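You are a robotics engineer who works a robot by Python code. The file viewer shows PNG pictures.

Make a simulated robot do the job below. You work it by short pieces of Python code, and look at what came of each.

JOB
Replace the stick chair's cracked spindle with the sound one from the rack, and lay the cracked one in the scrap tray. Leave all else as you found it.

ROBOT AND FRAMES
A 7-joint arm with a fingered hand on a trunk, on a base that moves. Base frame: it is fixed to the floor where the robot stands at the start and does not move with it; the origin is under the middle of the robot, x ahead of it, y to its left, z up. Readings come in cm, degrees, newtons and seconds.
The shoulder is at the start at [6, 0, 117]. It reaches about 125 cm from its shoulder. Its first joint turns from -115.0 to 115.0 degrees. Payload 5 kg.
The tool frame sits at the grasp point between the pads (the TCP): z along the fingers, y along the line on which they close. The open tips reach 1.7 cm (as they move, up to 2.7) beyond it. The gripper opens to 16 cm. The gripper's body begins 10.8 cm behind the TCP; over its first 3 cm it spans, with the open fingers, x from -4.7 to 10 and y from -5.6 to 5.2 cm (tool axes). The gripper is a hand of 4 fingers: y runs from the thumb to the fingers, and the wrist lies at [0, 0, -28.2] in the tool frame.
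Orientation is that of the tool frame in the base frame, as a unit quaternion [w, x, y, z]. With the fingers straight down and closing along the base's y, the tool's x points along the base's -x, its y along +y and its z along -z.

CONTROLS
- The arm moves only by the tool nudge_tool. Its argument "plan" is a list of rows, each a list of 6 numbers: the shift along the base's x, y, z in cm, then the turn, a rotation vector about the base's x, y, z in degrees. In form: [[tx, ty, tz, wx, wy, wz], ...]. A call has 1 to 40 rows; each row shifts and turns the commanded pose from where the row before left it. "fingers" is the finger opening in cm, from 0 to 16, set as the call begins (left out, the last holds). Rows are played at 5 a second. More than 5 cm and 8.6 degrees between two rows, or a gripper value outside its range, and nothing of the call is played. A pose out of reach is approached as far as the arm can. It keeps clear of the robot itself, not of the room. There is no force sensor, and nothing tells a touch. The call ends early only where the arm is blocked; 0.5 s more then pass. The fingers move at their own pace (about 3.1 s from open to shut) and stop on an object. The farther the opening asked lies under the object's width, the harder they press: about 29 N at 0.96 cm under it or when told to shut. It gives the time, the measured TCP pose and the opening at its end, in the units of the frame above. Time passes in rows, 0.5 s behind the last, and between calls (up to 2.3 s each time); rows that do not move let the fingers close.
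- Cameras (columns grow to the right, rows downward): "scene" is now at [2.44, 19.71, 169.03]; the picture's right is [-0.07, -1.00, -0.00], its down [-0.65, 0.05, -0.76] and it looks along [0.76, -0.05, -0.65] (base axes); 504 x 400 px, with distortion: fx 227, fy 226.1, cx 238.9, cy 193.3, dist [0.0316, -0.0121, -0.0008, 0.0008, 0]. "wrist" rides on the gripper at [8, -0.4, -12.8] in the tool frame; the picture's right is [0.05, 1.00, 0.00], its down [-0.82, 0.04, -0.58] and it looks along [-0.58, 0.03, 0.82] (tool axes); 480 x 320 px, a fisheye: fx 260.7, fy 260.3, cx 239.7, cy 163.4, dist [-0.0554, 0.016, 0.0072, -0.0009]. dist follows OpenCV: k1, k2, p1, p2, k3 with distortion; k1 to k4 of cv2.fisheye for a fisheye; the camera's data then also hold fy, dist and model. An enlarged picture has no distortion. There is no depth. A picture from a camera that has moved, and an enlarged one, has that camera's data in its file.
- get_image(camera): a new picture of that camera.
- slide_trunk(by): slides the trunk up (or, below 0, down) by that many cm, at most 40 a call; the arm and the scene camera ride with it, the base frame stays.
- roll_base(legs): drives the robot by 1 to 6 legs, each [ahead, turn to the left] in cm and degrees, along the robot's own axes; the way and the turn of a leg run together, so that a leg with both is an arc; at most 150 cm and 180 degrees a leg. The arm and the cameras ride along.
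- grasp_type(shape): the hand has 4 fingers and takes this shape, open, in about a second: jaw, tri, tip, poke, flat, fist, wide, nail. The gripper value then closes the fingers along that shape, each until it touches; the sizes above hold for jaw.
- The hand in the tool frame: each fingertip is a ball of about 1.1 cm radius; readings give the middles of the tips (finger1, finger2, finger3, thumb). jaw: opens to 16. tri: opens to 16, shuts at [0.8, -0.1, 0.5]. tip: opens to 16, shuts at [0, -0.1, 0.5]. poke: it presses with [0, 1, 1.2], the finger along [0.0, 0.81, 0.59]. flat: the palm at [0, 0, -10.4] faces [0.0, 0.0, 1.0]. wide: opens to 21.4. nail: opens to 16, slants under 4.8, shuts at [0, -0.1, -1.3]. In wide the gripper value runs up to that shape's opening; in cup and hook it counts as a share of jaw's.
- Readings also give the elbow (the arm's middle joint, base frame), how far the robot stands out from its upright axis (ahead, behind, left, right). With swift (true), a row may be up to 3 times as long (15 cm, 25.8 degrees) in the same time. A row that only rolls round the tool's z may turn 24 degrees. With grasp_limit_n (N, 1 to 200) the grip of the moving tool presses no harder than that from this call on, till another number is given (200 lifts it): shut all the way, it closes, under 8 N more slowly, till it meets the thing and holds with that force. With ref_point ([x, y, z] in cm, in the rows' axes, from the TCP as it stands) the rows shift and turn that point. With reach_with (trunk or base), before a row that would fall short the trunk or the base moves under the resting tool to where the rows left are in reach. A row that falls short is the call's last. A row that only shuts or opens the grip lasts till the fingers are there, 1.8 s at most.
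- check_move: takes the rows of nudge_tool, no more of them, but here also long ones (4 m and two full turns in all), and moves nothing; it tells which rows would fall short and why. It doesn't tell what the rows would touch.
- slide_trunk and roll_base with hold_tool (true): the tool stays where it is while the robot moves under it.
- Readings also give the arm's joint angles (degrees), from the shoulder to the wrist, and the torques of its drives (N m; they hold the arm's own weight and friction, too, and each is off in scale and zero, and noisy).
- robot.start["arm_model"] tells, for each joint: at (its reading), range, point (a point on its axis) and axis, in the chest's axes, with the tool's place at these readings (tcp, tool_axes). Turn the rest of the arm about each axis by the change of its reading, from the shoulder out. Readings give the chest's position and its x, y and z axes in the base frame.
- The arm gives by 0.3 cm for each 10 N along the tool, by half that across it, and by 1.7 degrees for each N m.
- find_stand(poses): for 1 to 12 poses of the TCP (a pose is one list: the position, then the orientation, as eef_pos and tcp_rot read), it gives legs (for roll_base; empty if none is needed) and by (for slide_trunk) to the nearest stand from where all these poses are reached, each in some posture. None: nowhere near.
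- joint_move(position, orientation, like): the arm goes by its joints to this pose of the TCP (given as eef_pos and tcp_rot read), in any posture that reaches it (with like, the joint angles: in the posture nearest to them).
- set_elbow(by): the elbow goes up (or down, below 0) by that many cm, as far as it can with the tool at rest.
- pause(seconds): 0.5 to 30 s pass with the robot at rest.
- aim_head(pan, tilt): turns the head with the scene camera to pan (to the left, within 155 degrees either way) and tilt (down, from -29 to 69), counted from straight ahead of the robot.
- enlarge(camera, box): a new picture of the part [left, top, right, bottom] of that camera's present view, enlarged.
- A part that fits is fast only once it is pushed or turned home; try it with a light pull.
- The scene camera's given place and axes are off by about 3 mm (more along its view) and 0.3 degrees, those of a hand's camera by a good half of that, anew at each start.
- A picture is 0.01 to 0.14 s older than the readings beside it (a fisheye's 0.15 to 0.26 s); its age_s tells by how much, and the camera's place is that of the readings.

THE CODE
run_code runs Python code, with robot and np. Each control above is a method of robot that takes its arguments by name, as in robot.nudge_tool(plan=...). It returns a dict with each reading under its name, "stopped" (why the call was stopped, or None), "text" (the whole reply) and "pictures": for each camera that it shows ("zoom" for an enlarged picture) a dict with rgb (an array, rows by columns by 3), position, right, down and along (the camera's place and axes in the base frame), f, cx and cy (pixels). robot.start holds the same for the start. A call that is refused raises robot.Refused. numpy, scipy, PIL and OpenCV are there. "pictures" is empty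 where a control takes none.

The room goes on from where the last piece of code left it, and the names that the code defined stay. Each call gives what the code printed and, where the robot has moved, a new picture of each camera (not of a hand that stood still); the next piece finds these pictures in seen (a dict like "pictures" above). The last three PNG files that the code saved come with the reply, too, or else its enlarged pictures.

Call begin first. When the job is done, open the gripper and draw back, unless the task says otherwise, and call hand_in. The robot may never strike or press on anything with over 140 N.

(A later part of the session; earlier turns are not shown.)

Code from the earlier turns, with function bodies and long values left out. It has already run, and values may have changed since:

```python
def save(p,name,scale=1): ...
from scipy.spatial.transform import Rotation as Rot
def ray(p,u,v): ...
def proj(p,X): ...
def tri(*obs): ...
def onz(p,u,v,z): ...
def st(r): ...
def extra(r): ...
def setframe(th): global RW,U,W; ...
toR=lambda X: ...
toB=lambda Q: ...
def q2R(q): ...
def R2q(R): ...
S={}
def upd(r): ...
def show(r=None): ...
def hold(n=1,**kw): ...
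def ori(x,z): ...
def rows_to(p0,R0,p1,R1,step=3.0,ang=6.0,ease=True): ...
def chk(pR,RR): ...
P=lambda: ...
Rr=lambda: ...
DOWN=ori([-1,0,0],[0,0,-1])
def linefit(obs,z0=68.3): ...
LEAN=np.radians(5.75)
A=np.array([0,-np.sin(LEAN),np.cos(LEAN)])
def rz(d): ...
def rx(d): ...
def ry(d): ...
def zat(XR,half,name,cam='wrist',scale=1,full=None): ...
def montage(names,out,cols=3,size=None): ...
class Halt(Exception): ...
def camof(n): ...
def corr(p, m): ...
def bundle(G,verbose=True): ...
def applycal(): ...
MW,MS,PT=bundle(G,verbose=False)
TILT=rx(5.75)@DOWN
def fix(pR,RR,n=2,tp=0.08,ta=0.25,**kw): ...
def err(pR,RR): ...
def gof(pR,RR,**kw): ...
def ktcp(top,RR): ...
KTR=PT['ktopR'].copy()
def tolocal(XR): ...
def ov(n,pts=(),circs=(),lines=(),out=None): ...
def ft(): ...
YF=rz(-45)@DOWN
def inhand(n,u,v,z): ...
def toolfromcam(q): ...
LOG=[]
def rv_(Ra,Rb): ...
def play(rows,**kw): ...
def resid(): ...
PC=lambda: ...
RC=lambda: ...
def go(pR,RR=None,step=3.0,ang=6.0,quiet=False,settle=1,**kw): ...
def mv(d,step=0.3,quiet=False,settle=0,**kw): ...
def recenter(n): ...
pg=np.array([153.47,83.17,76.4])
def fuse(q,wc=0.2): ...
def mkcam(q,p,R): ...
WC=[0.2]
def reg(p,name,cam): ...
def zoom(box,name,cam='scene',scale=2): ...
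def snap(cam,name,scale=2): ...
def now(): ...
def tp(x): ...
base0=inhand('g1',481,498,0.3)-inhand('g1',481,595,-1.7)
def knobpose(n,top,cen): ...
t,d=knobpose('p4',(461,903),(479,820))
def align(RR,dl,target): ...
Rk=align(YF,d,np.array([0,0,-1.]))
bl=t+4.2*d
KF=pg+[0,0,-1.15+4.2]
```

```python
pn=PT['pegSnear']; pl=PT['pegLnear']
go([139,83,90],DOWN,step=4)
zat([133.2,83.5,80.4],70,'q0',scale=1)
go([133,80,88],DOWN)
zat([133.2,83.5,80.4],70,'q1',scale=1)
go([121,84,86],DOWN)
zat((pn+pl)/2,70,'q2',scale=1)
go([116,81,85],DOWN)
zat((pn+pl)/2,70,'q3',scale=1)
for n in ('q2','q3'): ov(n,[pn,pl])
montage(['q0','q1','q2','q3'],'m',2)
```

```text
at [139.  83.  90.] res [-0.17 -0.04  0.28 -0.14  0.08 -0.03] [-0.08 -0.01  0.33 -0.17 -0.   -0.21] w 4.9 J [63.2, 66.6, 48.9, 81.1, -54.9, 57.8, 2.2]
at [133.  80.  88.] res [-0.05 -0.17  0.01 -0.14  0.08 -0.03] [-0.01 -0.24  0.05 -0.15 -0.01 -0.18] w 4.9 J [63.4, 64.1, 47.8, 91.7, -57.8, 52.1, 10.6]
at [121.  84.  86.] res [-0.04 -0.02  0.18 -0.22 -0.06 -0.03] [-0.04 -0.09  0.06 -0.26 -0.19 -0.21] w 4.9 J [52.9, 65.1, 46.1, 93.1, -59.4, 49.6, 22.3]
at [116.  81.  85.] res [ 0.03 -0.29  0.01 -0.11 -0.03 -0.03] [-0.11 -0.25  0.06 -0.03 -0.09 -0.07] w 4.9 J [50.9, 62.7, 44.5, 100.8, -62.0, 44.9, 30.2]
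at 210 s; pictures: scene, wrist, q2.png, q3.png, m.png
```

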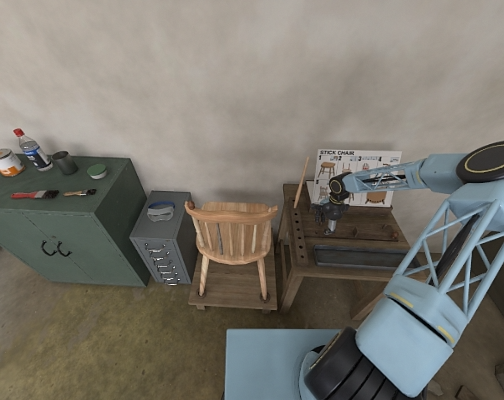

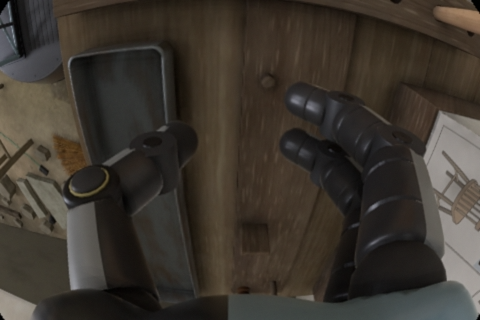

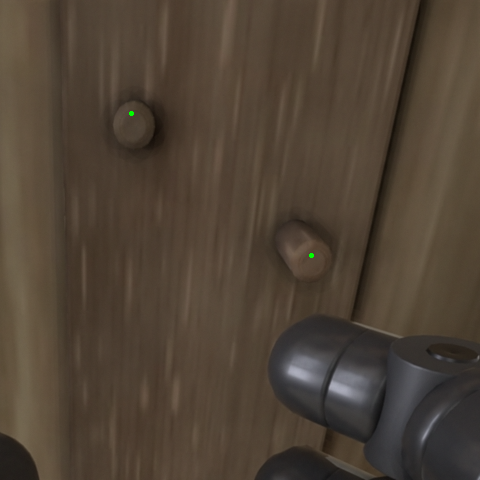

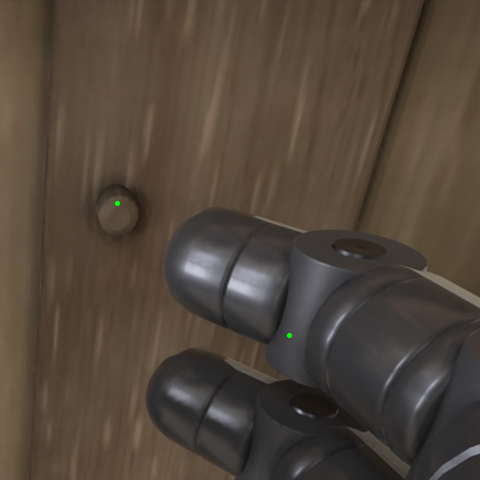

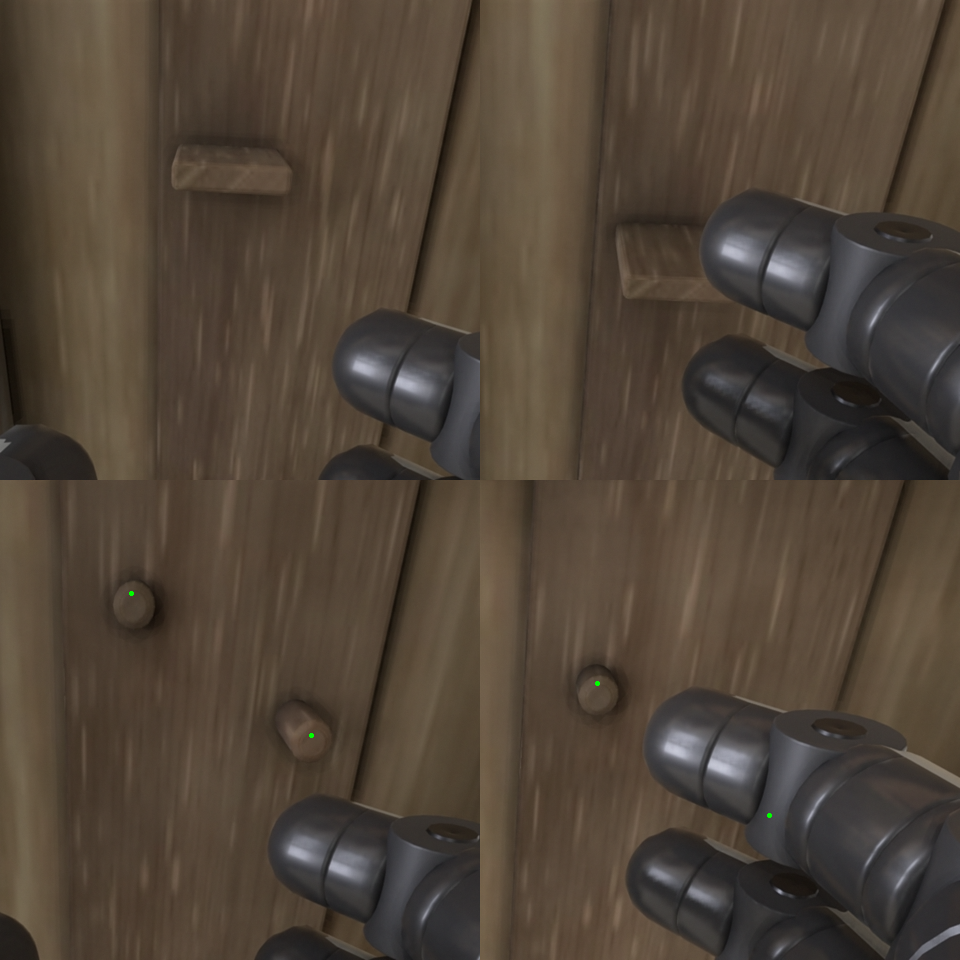

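```python
print(toR(tri(('q2',133,124),('q3',118,214))[0]),toR(onz('q2',133,124,76.42)),toR(onz('q3',118,214,76.42)))
print(toR(onz('q2',312,260,78.4)))
print([toR(onz('q0',u,v,80.4)) for u,v in ((173,163),(172,189),(291,194),(291,168))], toR(tri(('q0',172,189),('q1',146,297))[0]))
pn=(toR(onz('q2',133,124,76.42))+toR(onz('q3',118,214,76.42)))/2; PLN=toR(onz('q2',312,260,78.4)); PLF=np.array([150.44,88.5,78.45])
go([116,78,100],DOWN,step=4)
go([110,72,118],DOWN,step=4)
KTL=KTR+[-32.9,0,0]; gL=ktcp(KTL,TILT)
go(gL+[0,0,12],TILT,step=4)
go(gL+4*A,TILT,fingers=5.5)
zat(KTL-2*A,70,'l1',scale=1); ov('l1',[KTL],[(KTL-2*A,A,1.5)])
go(gL+1.5*A,TILT)
zat(KTL-2*A,70,'l2',scale=1); ov('l2',[KTL],[(KTL-2*A,A,1.5)])
montage(['l1','l2'],'m',2)
```

```text
[114.45  83.23  76.58] [114.45  83.24  76.42] [114.51  83.23  76.42]
[117.39  88.53  78.4 ]
[array([133.6 ,  81.74,  80.4 ]), array([134.28,  81.72,  80.4 ]), array([134.24,  85.23,  80.4 ]), array([133.56,  85.15,  80.4 ])] [134.31  81.71  80.17]
at [116.  78. 100.] res [ 0.05  0.09  0.02 -0.14  0.08 -0.03] [ 0.    0.06  0.13 -0.09  0.01 -0.09] w 4.9 J [59.0, 50.6, 54.9, 106.1, -52.4, 53.1, 24.8]
at [110.  72. 118.] res [-0.27 -0.17  0.09 -0.14  0.08 -0.03] [-0.19 -0.23  0.02 -0.23  0.06 -0.19] w 4.9 J [70.1, 33.9, 71.7, 111.9, -36.9, 62.0, 21.5]
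at [ 54.81  73.13 117.53] res [-0.18  0.05  0.24 -0.21 -0.27 -0.18] [-0.16  0.15  0.41 -0.26 -0.32 -0.07] w 4.9 J [3.3, 41.5, 58.5, 92.4, -43.3, 66.1, 69.5]
at [ 54.81  72.73 109.51] res [-0.14  0.14  0.18 -0.21 -0.27 -0.18] [-0.14  0.17  0.13 -0.27 -0.33 -0.14] w 5.49 J [1.2, 45.2, 54.1, 96.4, -47.5, 59.1, 73.3]
at [ 54.81  72.98 107.02] res [-0.23  0.14  0.22 -0.21 -0.27 -0.18] [-0.27  0.14  0.2  -0.22 -0.4  -0.11] w 5.49 J [0.6, 47.1, 53.2, 96.7, -49.5, 57.7, 74.5]
at 220 s; pictures: scene, wrist, l1.png, l2.png, m.png
```

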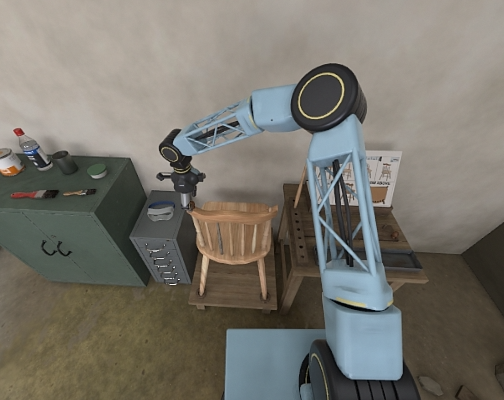

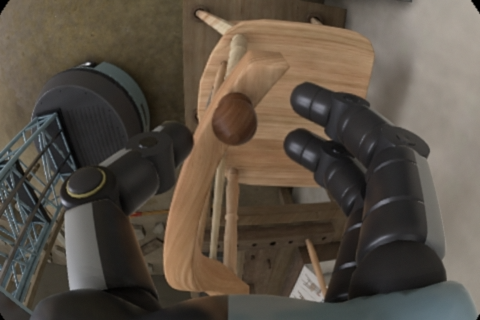

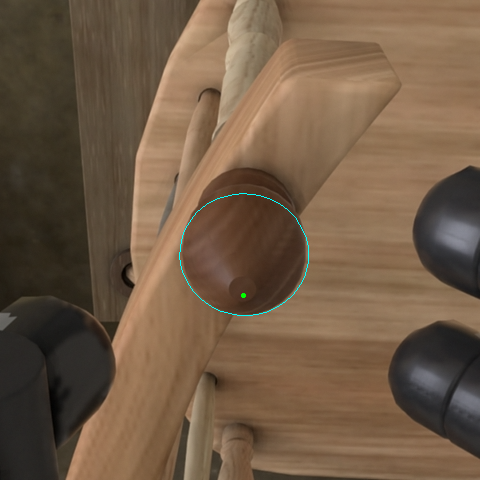

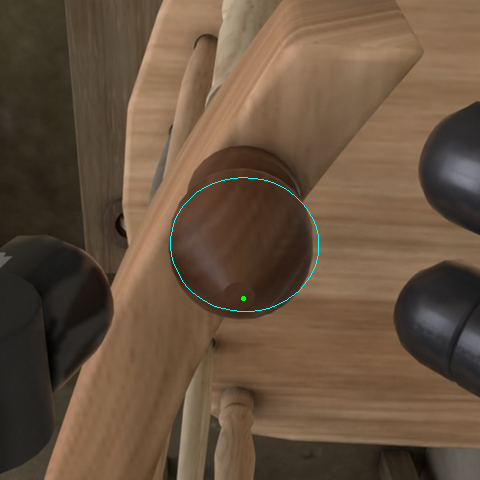

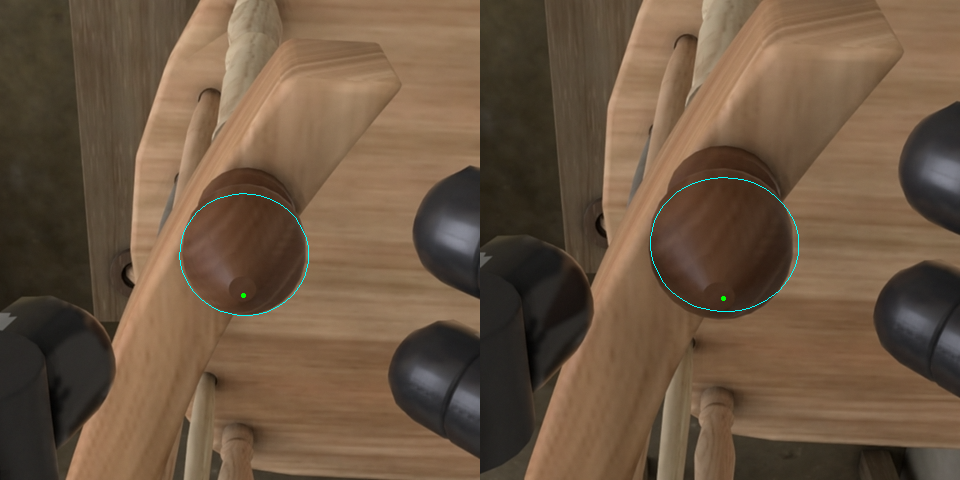

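```python
KTL=(toR(onz('l1',242,290,107.21))+toR(onz('l2',239,296,107.21)))/2; print(KTL)
def goa(pR,RR,n=1,tol=0.07,**kw):
    pR=np.array(pR,float)
    go(pR-OFF[:3],Rot.from_rotvec(-OFF[3:],degrees=True).as_matrix()@RR,quiet=True,**kw)
    for i in range(n):
        OFF[:]=LOG[-1]
        if np.linalg.norm(PC()+OFF[:3]-pR)<tol and np.linalg.norm(rv_(Rot.from_rotvec(OFF[3:],degrees=True).as_matrix()@RC(),RR))<0.25: break
        go(pR-OFF[:3],Rot.from_rotvec(-OFF[3:],degrees=True).as_matrix()@RR,quiet=True)
    print('goa',pR,'err',PC()+LOG[-1][:3]-pR,rv_(Rot.from_rotvec(LOG[-1][3:],degrees=True).as_matrix()@RC(),RR),'w',S['r']['width'],'J',S['r']['joint angles'])
OFF=LOG[-1].copy(); WC[0]=0.0
KOFF=np.array([0.8,0.0,0.5]); gL=ktcp(KTL,TILT)
goa(gL,TILT,step=0.8)
zat(KTL-2*A,75,'l3',scale=1); ov('l3',[KTL],[(KTL-2*A,A,1.5)])
play([[0]*6]*9,fingers=0,grasp_limit_n=20); ft()
zat(KTL-2*A,75,'l4',scale=1); ov('l4',[KTL],[(KTL-2*A,A,1.5)])
for i in range(3): mv(0.4*A,step=0.2)
mv(2*A,step=0.4,grasp_limit_n=10); mv(4*A,step=1); ft()
zat(tp(KOFF),75,'l5',scale=1)
zat(KTL,20,'l5s',cam='scene',scale=1)
montage(['l3','l4','l5','l5s'],'m',2)
```

```text
[ 53.93  72.81 107.21]
goa [ 54.73  72.98 105.52] err [0.   0.04 0.1 ] [-0.27  0.19  0.34] w 5.49 J [0.4, 47.8, 52.2, 97.7, -50.3, 55.6, 74.7]
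   tips [[3.0, -0.05, 0.3], [0.02, 2.38, 0.55], [-3.05, 10.63, -0.04], [-0.01, -2.07, 0.28]] tq [0.91, -37.18, 10.84, -12.69, -0.24, -0.19, -0.28]
at [ 54.72  72.97 105.81] res [ 0.06  0.03 -0.   -0.16  0.06  0.02] tq [-0.56, -39.43, 12.2, -14.0, -0.37, -0.27, -0.17] w 1.3
at [ 54.72  72.93 106.2 ] res [ 0.02  0.02 -0.12 -0.15  0.01 -0.09] tq [-2.52, -41.26, 12.72, -13.1, -0.29, -0.71, -0.14] w 1.2
at [ 54.72  72.89 106.6 ] res [-0.02  0.12 -0.13 -0.25 -0.13 -0.06] tq [-2.88, -41.97, 15.86, -15.06, -0.27, -1.0, -0.14] w 1.22
at [ 54.72  72.69 108.59] res [-0.26  0.07  0.05 -0.15  0.07  0.06] tq [-1.21, -37.25, 9.71, -12.74, -0.17, -0.14, -0.22] w 1.24
at [ 54.72  72.29 112.57] res [-0.06  0.03  0.12 -0.13  0.02  0.07] tq [-0.14, -35.58, 10.16, -11.84, -0.13, -0.22, -0.15] w 1.25
   tips [[3.03, 0.03, 0.47], [-0.02, 2.58, 0.69], [-2.96, 9.33, 0.39], [-0.02, -1.88, 0.34]] tq [-0.14, -35.58, 10.16, -11.84, -0.13, -0.22, -0.15]
at 231 s; pictures: scene, wrist, l5.png, l5s.png, m.png
```

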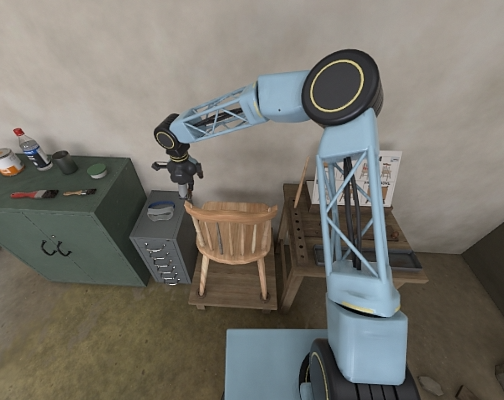

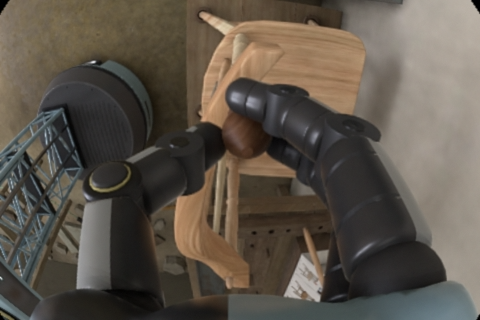

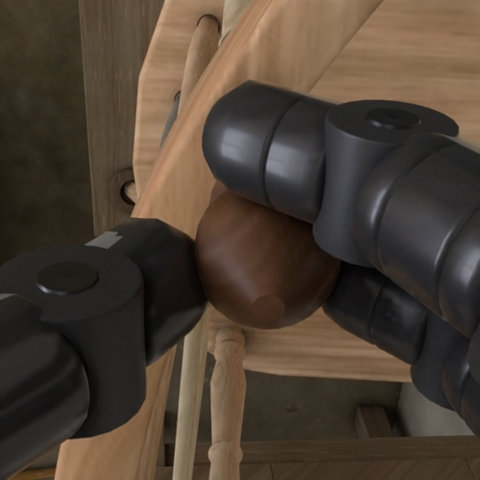

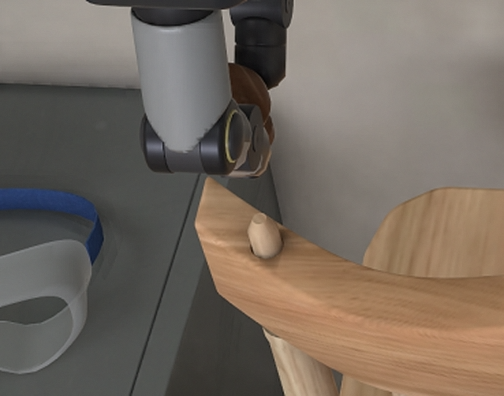

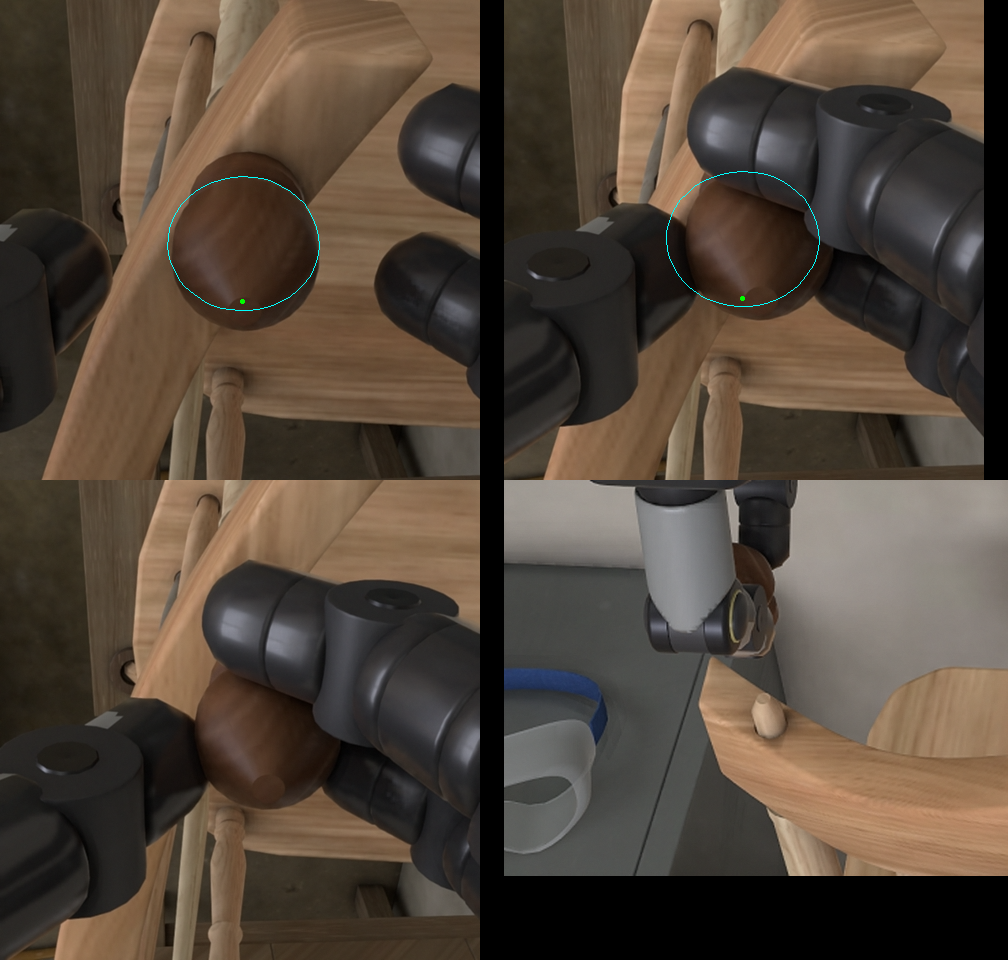

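```python
go([60,72,118],DOWN,step=3,quiet=True)
go([112,74,118],DOWN,step=4,quiet=True)
go([118,80,98],DOWN,step=4,quiet=True)
goa(pn-DOWN@np.array([4.5,0,6.5]),DOWN)
zat(tp([3,0,3]),75,'p8',scale=2); ov('p8',[pn],[(pn,[0,0,1],0.6)]); ft()
```

```text
goa [118.98  83.24  82.92] err [-0.04  0.01 -0.04] [-0.08 -0.05  0.07] w 1.24 J [51.6, 66.8, 44.9, 94.7, -62.4, 47.1, 25.9]
   tips [[3.03, 0.19, 0.45], [0.06, 2.46, 0.57], [-2.96, 9.33, 0.39], [-0.02, -1.88, 0.34]] tq [-1.08, -42.85, 11.56, -7.9, 0.16, -0.15, -0.22]
at 240 s; pictures: scene, wrist, p8.png
```

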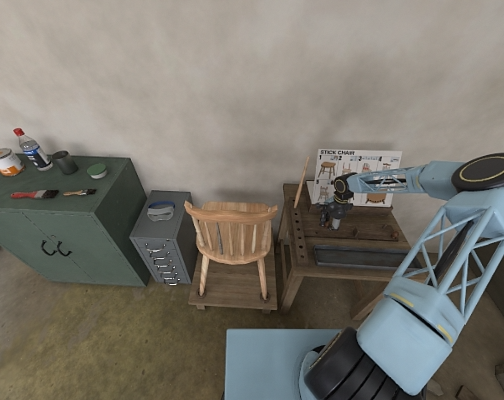

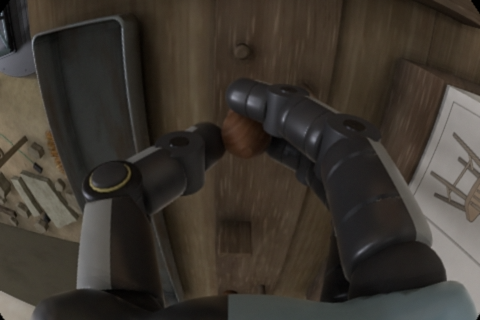

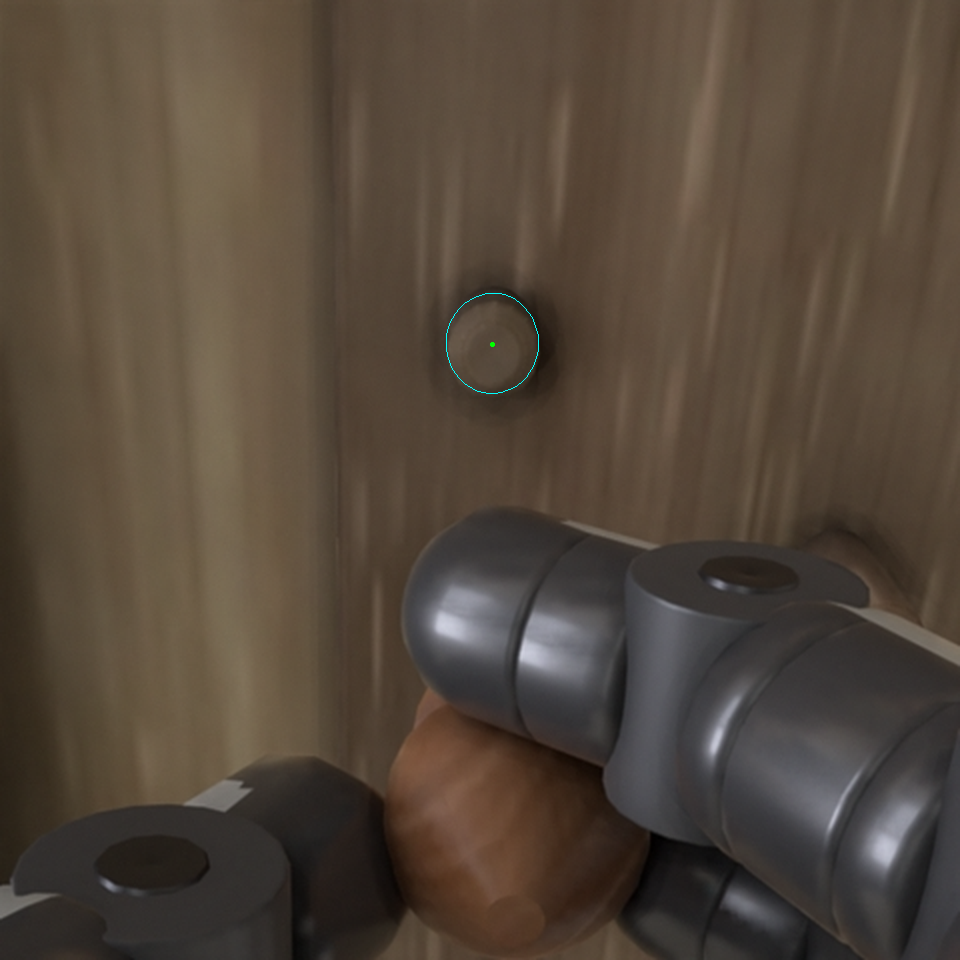

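```python
pn=(pn+toR(onz('p8',492,351,76.42)))/2; print(pn)
t,d=knobpose('p8',(515,922),(516,826))
Rk=align(DOWN,d,np.array([0,0,-1.])); bl=t+4.2*d
go(pn+[0,0,2.5]-Rk@bl,Rk,quiet=True)
goa(pn+[0,0,0.6]-Rk@bl,Rk,step=0.7,n=2)
print('base now',tp(bl))
for i in range(5): mv([0,0,-0.38],step=0.2); print('   base',tp(bl))
zat(tp([1,0,1]),75,'p9',scale=1)
zat(pn+[0,0,1],14,'p9s',cam='scene',scale=1); ov('p9s',[pn],[(pn-[0,0,1.15],[0,0,1],1.3)])
montage(['p9','p9s'],'m',2)
```

```text
[114.52  83.24  76.42]
top [ 0.8   0.43 -1.7 ] cen [0.64 0.49 0.3 ] tilt [-4.48  1.8 ] base [0.47 0.56 2.49]
goa [115.18  82.76  79.48] err [-0.03  0.12 -0.02] [ 0.36 -0.05  0.03] w 1.24 J [50.7, 70.8, 45.5, 93.6, -60.7, 46.2, 25.1]
base now [114.49  83.38  77.  ]
at [115.21  82.88  78.95] res [-0.16  0.07  0.18  0.13 -0.12 -0.19] tq [-2.74, -41.19, 12.53, -5.22, 0.35, -0.55, -0.12] w 1.25
   base [114.4   83.45  76.67]
at [115.21  82.88  78.57] res [-0.13 -0.15  0.18  0.11 -0.07 -0.19] tq [-0.93, -43.17, 12.62, -6.27, 0.21, -0.53, -0.19] w 1.26
   base [114.42  83.22  76.3 ]
at [115.21  82.88  78.19] res [-0.13 -0.14  0.13  0.13 -0.07 -0.23] tq [-0.71, -43.49, 12.92, -5.62, 0.08, -0.23, 0.0] w 1.26
   base [114.43  83.24  75.87]
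at [115.21  82.88  77.81] res [-0.1  -0.12  0.08  0.14 -0.02 -0.22] tq [-1.23, -43.58, 12.67, -6.16, -0.02, -0.34, -0.15] w 1.25
   base [114.45  83.26  75.44]
at [115.21  82.88  77.43] res [-0.14 -0.19  0.28  0.15  0.04 -0.23] tq [-1.97, -39.3, 11.79, -4.9, 0.31, -0.59, -0.17] w 1.29
   base [114.41  83.19  75.26]
at 249 s; pictures: scene, wrist, p9.png, p9s.png, m.png
```

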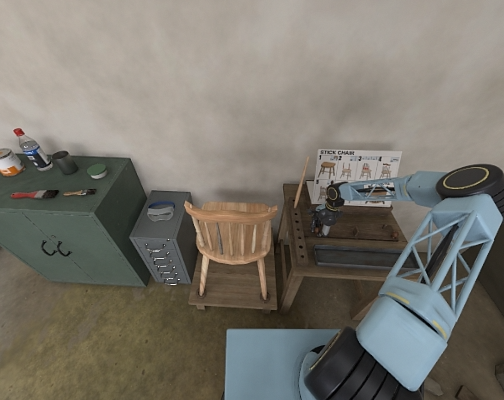

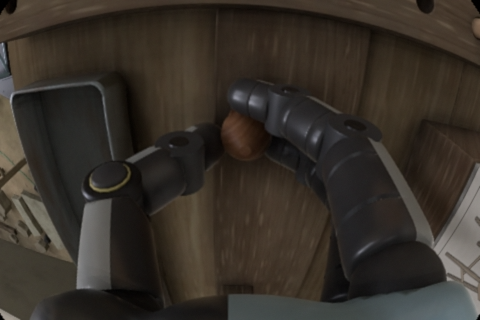

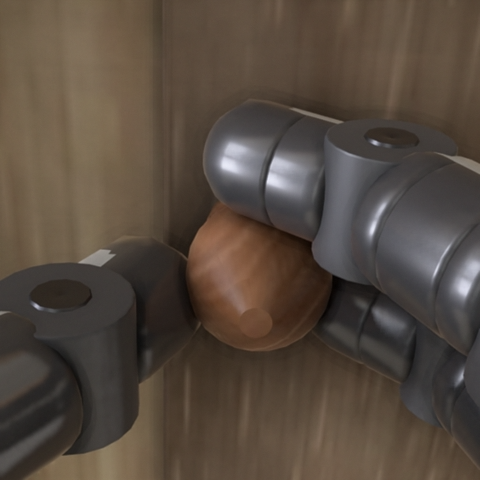

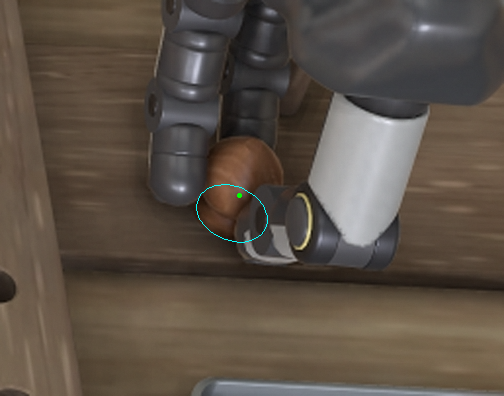

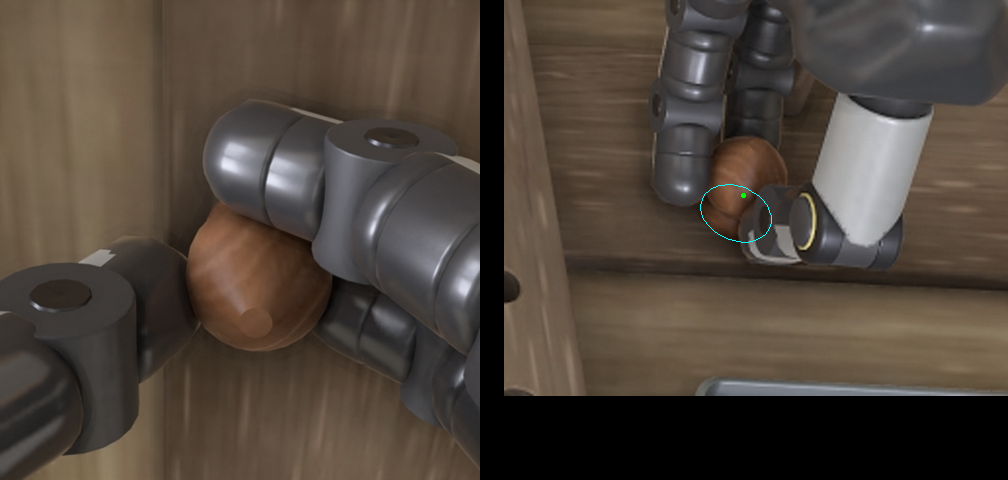

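```python
mv([0,0,0.2]); play([[0]*6]*5,fingers=4.8)
mv([0,0,5],step=1)
KN=pn+[0,0,-1.15+4.2]
zat(KN,75,'p10',scale=1); ov('p10',[KN],[(KN-[0,0,2],[0,0,1],1.5),(KN-[0,0,4.2],[0,0,1],1.3)])
go([118,80,100],DOWN,step=4,quiet=True)
go([112,70,120],DOWN,step=4,quiet=True)
upd(robot.grasp_type(shape='jaw'))
zat([70.4,71,100],55,'r0',cam='scene',scale=2)
go([76,69,116],TILT,step=4)
zat([70.4,69,104],120,'r1',scale=2)
```

```text
at [115.21  82.88  77.63] res [-0.11 -0.12  0.12  0.07 -0.08 -0.19] tq [-2.03, -41.03, 13.92, -5.85, 0.45, -1.08, -0.15] w 1.3
at [115.21  82.88  82.63] res [ 0.07 -0.11  0.05  0.2  -0.07 -0.15] tq [-0.48, -42.81, 12.7, -7.66, 0.27, -0.19, -0.2] w 4.81
at [ 76.  69. 116.] res [-0.36 -0.    0.1  -0.27 -0.04 -0.31] [-0.29  0.05  0.14 -0.33 -0.25 -0.14] w 15.97 J [32.7, 29.4, 66.6, 115.8, -38.4, 53.3, 57.6]
at 262 s; pictures: scene, wrist, p10.png, r0.png, r1.png
```

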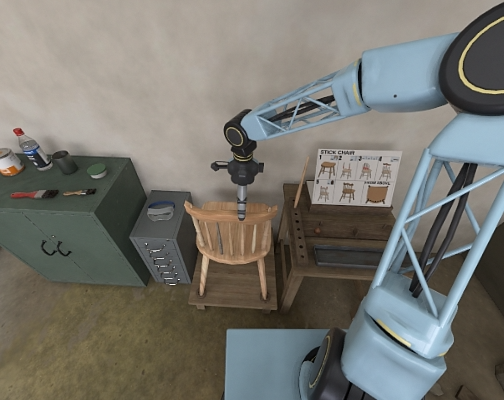

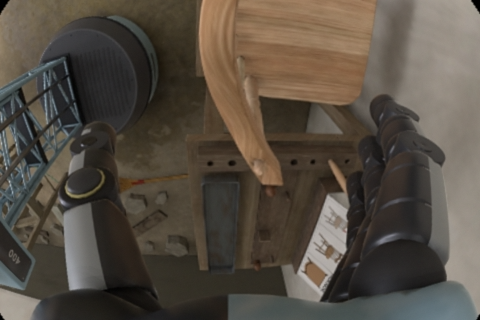

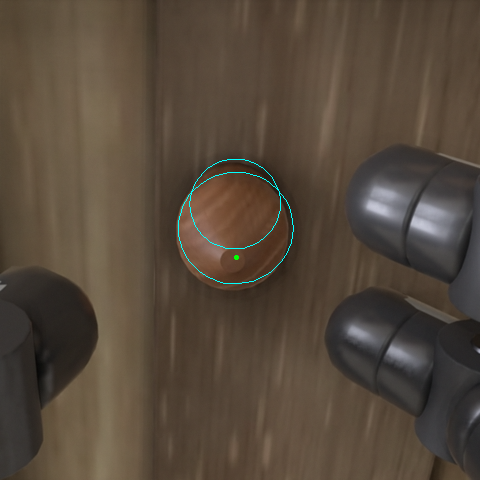

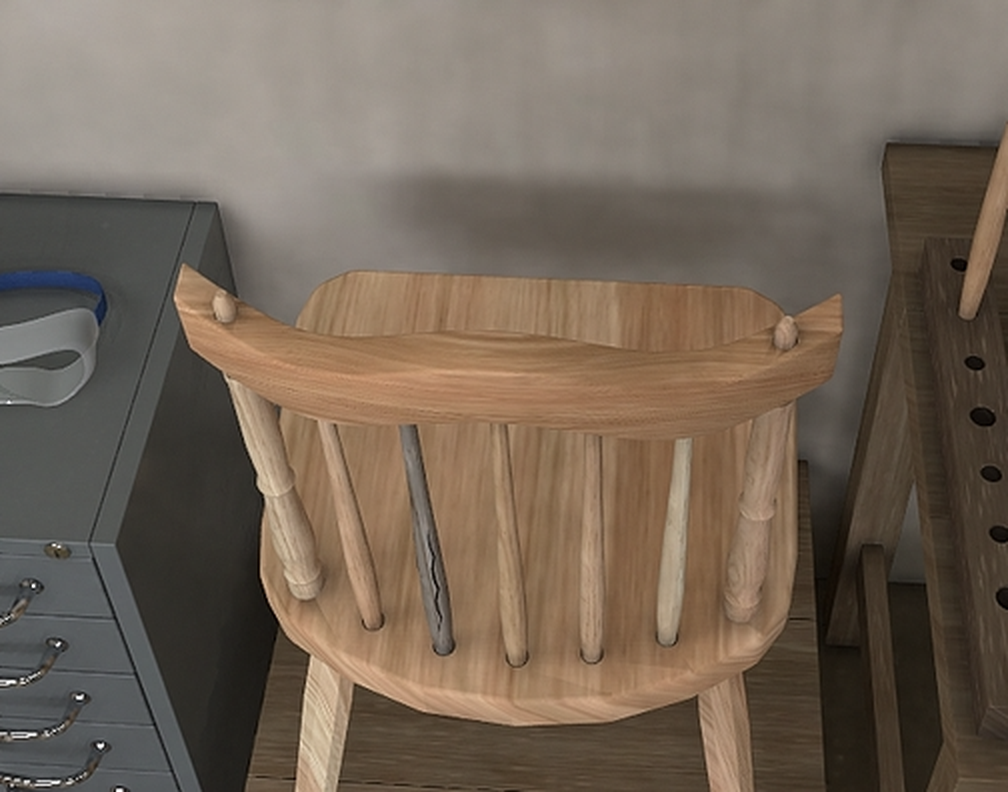

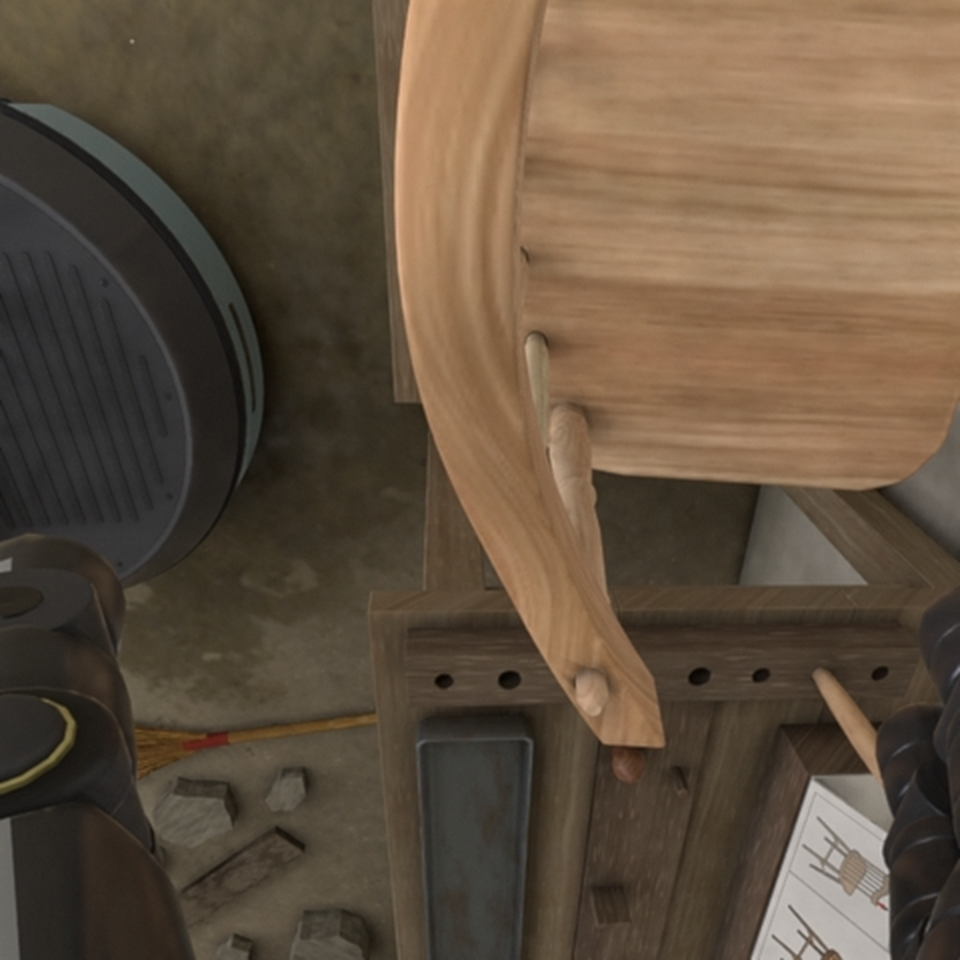

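```python
N=np.array([0,np.cos(LEAN),np.sin(LEAN)]); CH=np.stack([[1,0,0],N,A],1)
O=(KTL+KTR)/2-4.2*A; print(O)
toC=lambda X: (np.asarray(X)-O)@CH
frC=lambda Q: O+np.asarray(Q,float)@CH.T
for k in ('s1','s2','s3','s4','s5','railLf','railRf'): print(k,toC(PT[k]))
print('tenon R',toC(toR(tri(('r0',789,319),('r1',595,708),('g4s',492,431))[0])),'tenon L',toC(toR(tri(('r0',220,296),('l5s',260,217))[0])))
nc=lambda u: -4.97*(1-(u/16.48)**2)
from scipy.optimize import brentq
def onsurf(n,u,v,off):
    c,d=ray(n,u,v); c=toC(toR(c)); d=toR(d)@CH
    f=lambda t:(c+t*d)[1]-(nc((c+t*d)[0])+off)
    ts=np.linspace(5,160,600); fs=[f(t) for t in ts]
    for i in range(len(ts)-1):
        if fs[i]*fs[i+1]<0 and abs((c+ts[i]*d)[0])<22: return c+brentq(f,ts[i],ts[i+1])*d
for off in (-1.3,-1.5):
  print('bottom back',[onsurf('z6a',u,v,off) for u,v in ((70,222),(115,255),(200,300),(260,313),(360,307),(483,301),(610,319),(735,331),(850,298),(935,260))])
  print('top back',[onsurf('z6a',u,v,off) for u,v in ((47,148),(300,245),(483,215),(700,262),(950,185))])
  print('top front',[onsurf('z6a',u,v,-off) for u,v in ((58,100),(160,160),(260,186),(360,174),(470,168),(600,185),(735,200),(830,190),(946,136))])
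  print('top front z5',[onsurf('z5a',u,v,-off) for u,v in ((78,156),(290,260),(490,262),(690,279),(917,198))])
```

```text
[ 70.42  73.25 103.03]
s1 [-10.97  -2.63 -35.54]
s2 [ -5.43  -4.25 -35.63]
s3 [  0.05  -4.82 -35.55]
s4 [  5.55  -4.29 -35.5 ]
s5 [ 11.08  -2.56 -35.77]
railLf [-19.79   3.63  -0.29]
railRf [19.9   3.66 -0.31]
tenon R [16.48  0.31  1.33] tenon L [  2.66 -43.85  63.05]
bottom back [array([-19.57,   0.74,  -5.3 ]), array([-17.17,  -0.87,  -5.54]), array([-12.82,  -3.26,  -5.45]), array([-9.81, -4.51, -4.53]), array([-5.03, -5.81, -2.04]), array([ 0.27, -6.27, -0.63]), array([ 5.5 , -5.72, -2.22]), array([10.87, -4.11, -4.83]), array([15.97, -1.6 , -5.38]), array([19.9 ,  0.98, -5.65])]
top back [array([-19.6 ,   0.76,  -0.23]), array([-7.29, -5.3 ,  1.33]), array([ 0.49, -6.27,  4.93]), array([ 9.14, -4.74,  0.65]), array([19.88,  0.96, -0.43])]
top front [array([-19.69,   3.43,   0.01]), array([-14.41,   0.13,   0.01]), array([-9.53, -2.01,  1.08]), array([-4.89, -3.23,  3.55]), array([-0.28, -3.67,  4.72]), array([ 4.94, -3.22,  3.48]), array([10.54, -1.64,  1.02]), array([14.68,  0.27, -0.3 ]), array([19.83,  3.52, -0.12])]
top front z5 [array([-19.77,   3.48,  -0.03]), array([-8.85, -2.24,  1.32]), array([ 0.53, -3.66,  4.77]), array([ 9.4 , -2.05,  1.09]), array([19.91,  3.58, -0.28])]
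bottom back [array([-19.42,   0.43,  -4.93]), array([-17.05,  -1.15,  -5.19]), array([-12.72,  -3.51,  -5.12]), array([-9.73, -4.74, -4.22]), array([-4.98, -6.02, -1.76]), array([ 0.3 , -6.47, -0.37]), array([ 5.51, -5.91, -1.95]), array([10.86, -4.31, -4.55]), array([15.93, -1.82, -5.1 ]), array([19.85,  0.74, -5.36])]
top back [array([-19.45,   0.46,   0.12]), array([-7.22, -5.52,  1.6 ]), array([ 0.52, -6.47,  5.17]), array([ 9.13, -4.94,  0.91]), array([19.82,  0.72, -0.16])]
top front [array([-19.83,   3.72,  -0.32]), array([-14.51,   0.38,  -0.28]), array([-9.6 , -1.78,  0.81]), array([-4.94, -3.02,  3.31]), array([-0.31, -3.47,  4.48]), array([ 4.93, -3.03,  3.25]), array([10.55, -1.43,  0.78]), array([14.71,  0.49, -0.55]), array([19.88,  3.76, -0.37])]
top front z5 [array([-19.92,   3.79,  -0.56]), array([-8.92, -2.01,  0.9 ]), array([ 0.5 , -3.47,  4.4 ]), array([ 9.4 , -1.85,  0.71]), array([19.96,  3.82, -0.69])]
at 262 s; pictures: none, as the robot has not moved
```

```python
gRail=frC([0.05,-4.87,2.0])-TILT@np.array([0,-0.1,0.5]); print(gRail)
go(gRail+7*A,TILT,fingers=6.5,quiet=True); OFF[:]=LOG[-1]
goa(gRail,TILT,step=1.5,n=2)
def railtop(u): return -0.2+4.95*np.cos(np.pi/2*np.clip(abs(u)/14.5,0,1))**2
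def raillines(T=lambda q:frC(q)):
    us=np.linspace(-19.85,19.85,41); Ls=[]
    for off in (-1.4,1.4):
        for dz in (0,-5.1):
            pts=[T([u,nc(u)+0.05+off,railtop(u)+dz]) for u in us]; Ls+=list(zip(pts[:-1],pts[1:]))
    return Ls
snap('wrist','r2',2); ov('r2',[frC([16.48,0,1.5])],[(frC([16.48,0,0]),A,0.65)],raillines(),out='r2o')
zat([70.4,71,100],55,'r2s',cam='scene',scale=2); ov('r2s',[PT[k] for k in ('s1','s2','s3','s4','s5')]+[frC([16.48,0,1.5]),frC([-16.48,0,1.5])],[],raillines(),out='r2so')
```

```text
[ 70.47  68.26 105.04]
goa [ 70.47  68.26 105.04] err [-0.31  0.22  0.01] [ 0.08 -0.01 -0.08] w 6.49 J [17.2, 37.8, 54.5, 117.6, -50.7, 45.0, 72.2]
at 267 s; pictures: scene, wrist, r2o.png, r2s.png, r2so.png
```

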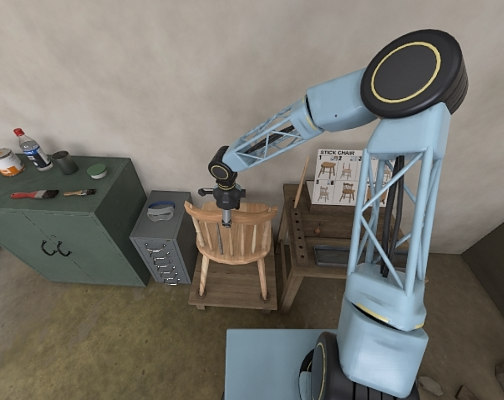

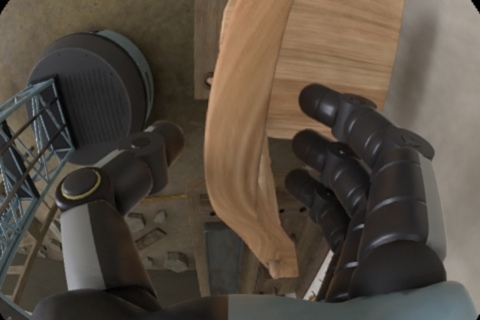

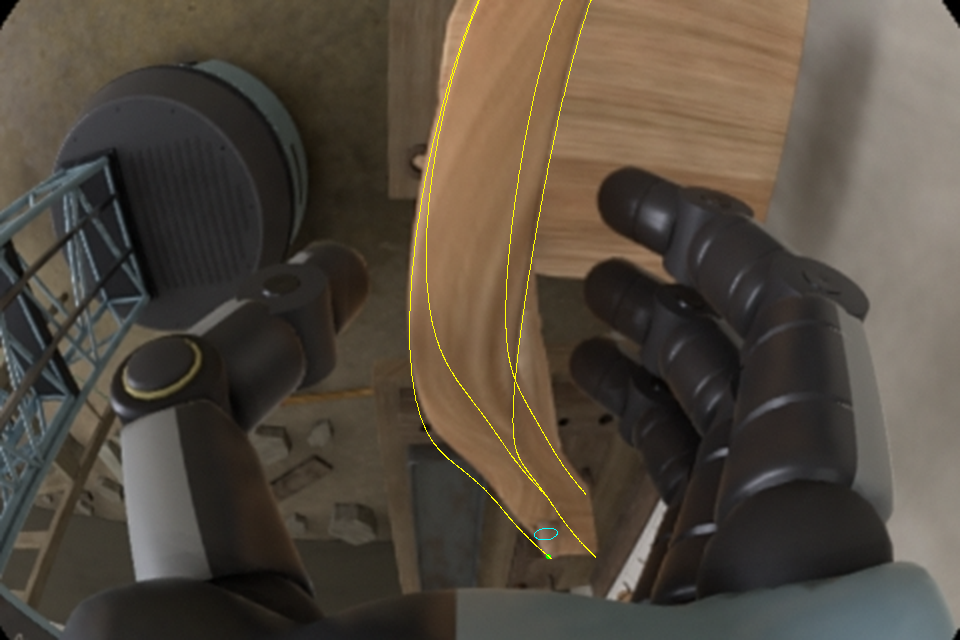

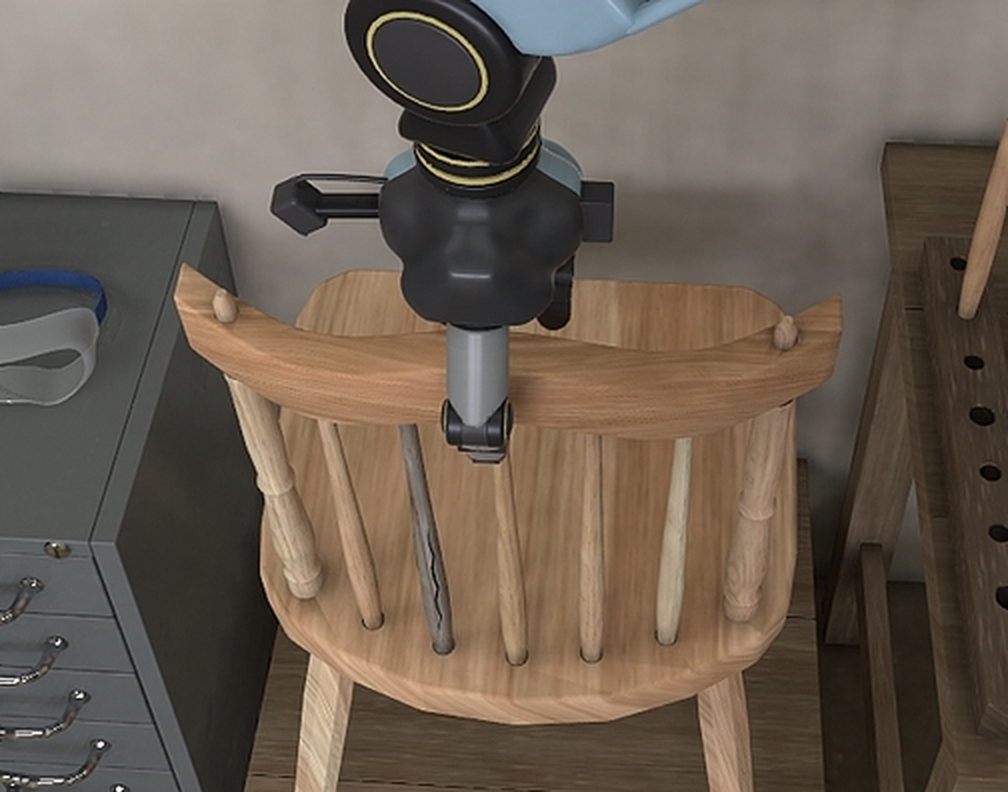

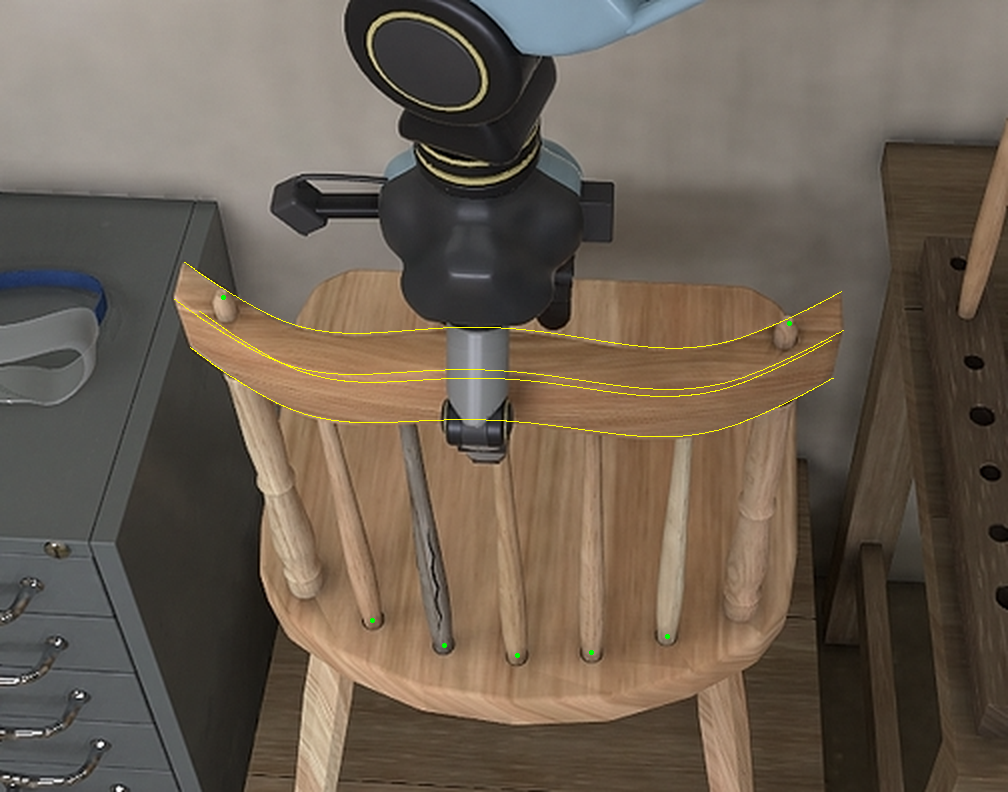

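```python
print(np.array(LOG[-4:]))
def rotd(v): return Rot.from_rotvec(v,degrees=True).as_matrix()
def trim(pR,RR,n=3,g=0.6,tol=0.1,ta=0.2):
    for i in range(n+1):
        p,R=now(); e=np.array(pR)-p; a=rv_(RR,R)
        if (np.linalg.norm(e)<tol and np.linalg.norm(a)<ta) or i==n: break
        play([[float(x) for x in np.r_[toB(e*g),toB(a*g)]],[0]*6])
    a_,b_=resid(); OFF[:]=(a_+b_)/2
    print('trim',i,'err',-e,-a,'w',S['r']['width'],'J',S['r']['joint angles'])
def goa(pR,RR,n=3,**kw):
    go(np.array(pR)-OFF[:3],rotd(-OFF[3:])@RR,quiet=True,**kw); trim(pR,RR,n)
trim(gRail,TILT)
def railpics(tag):
    snap('wrist',tag+'w',2); zoom([225,205,335,305],tag+'z','wrist',2)
railpics('r3')
play([[0]*6]*9,fingers=0,grasp_limit_n=200); ft(); print(now(),S['r']['width'])
railpics('r4')
montage(['r3z','r4z'],'m',2)
```

```text
[[-0.19 -0.15  0.15 -0.27  0.01 -0.16]
 [-0.07 -0.04  0.16 -0.08 -0.03 -0.33]
 [ 0.06 -0.12  0.22  0.04 -0.09  0.11]
 [-0.26  0.1   0.23  0.13 -0.11  0.03]]
trim 2 err [-0.01 -0.04 -0.07] [ 0.14  0.02 -0.08] w 6.49 J [17.2, 37.6, 54.3, 118.0, -50.7, 44.6, 72.3]
   tips [[2.99, 2.19, 0.7], [0.0, 2.08, 0.62], [-2.94, 2.21, 0.67], [0.02, -2.5, 0.43]] tq [-0.71, -28.83, 8.83, -11.31, -0.12, -0.27, -0.14]
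(array([ 70.46,  68.23, 104.97]), array([[-1.  ,  0.  , -0.  ],
       [ 0.  ,  0.99,  0.1 ],
       [ 0.  ,  0.1 , -0.99]])) 2.45
at 271 s; pictures: scene, wrist, r4w.png, r4z.png, m.png
```

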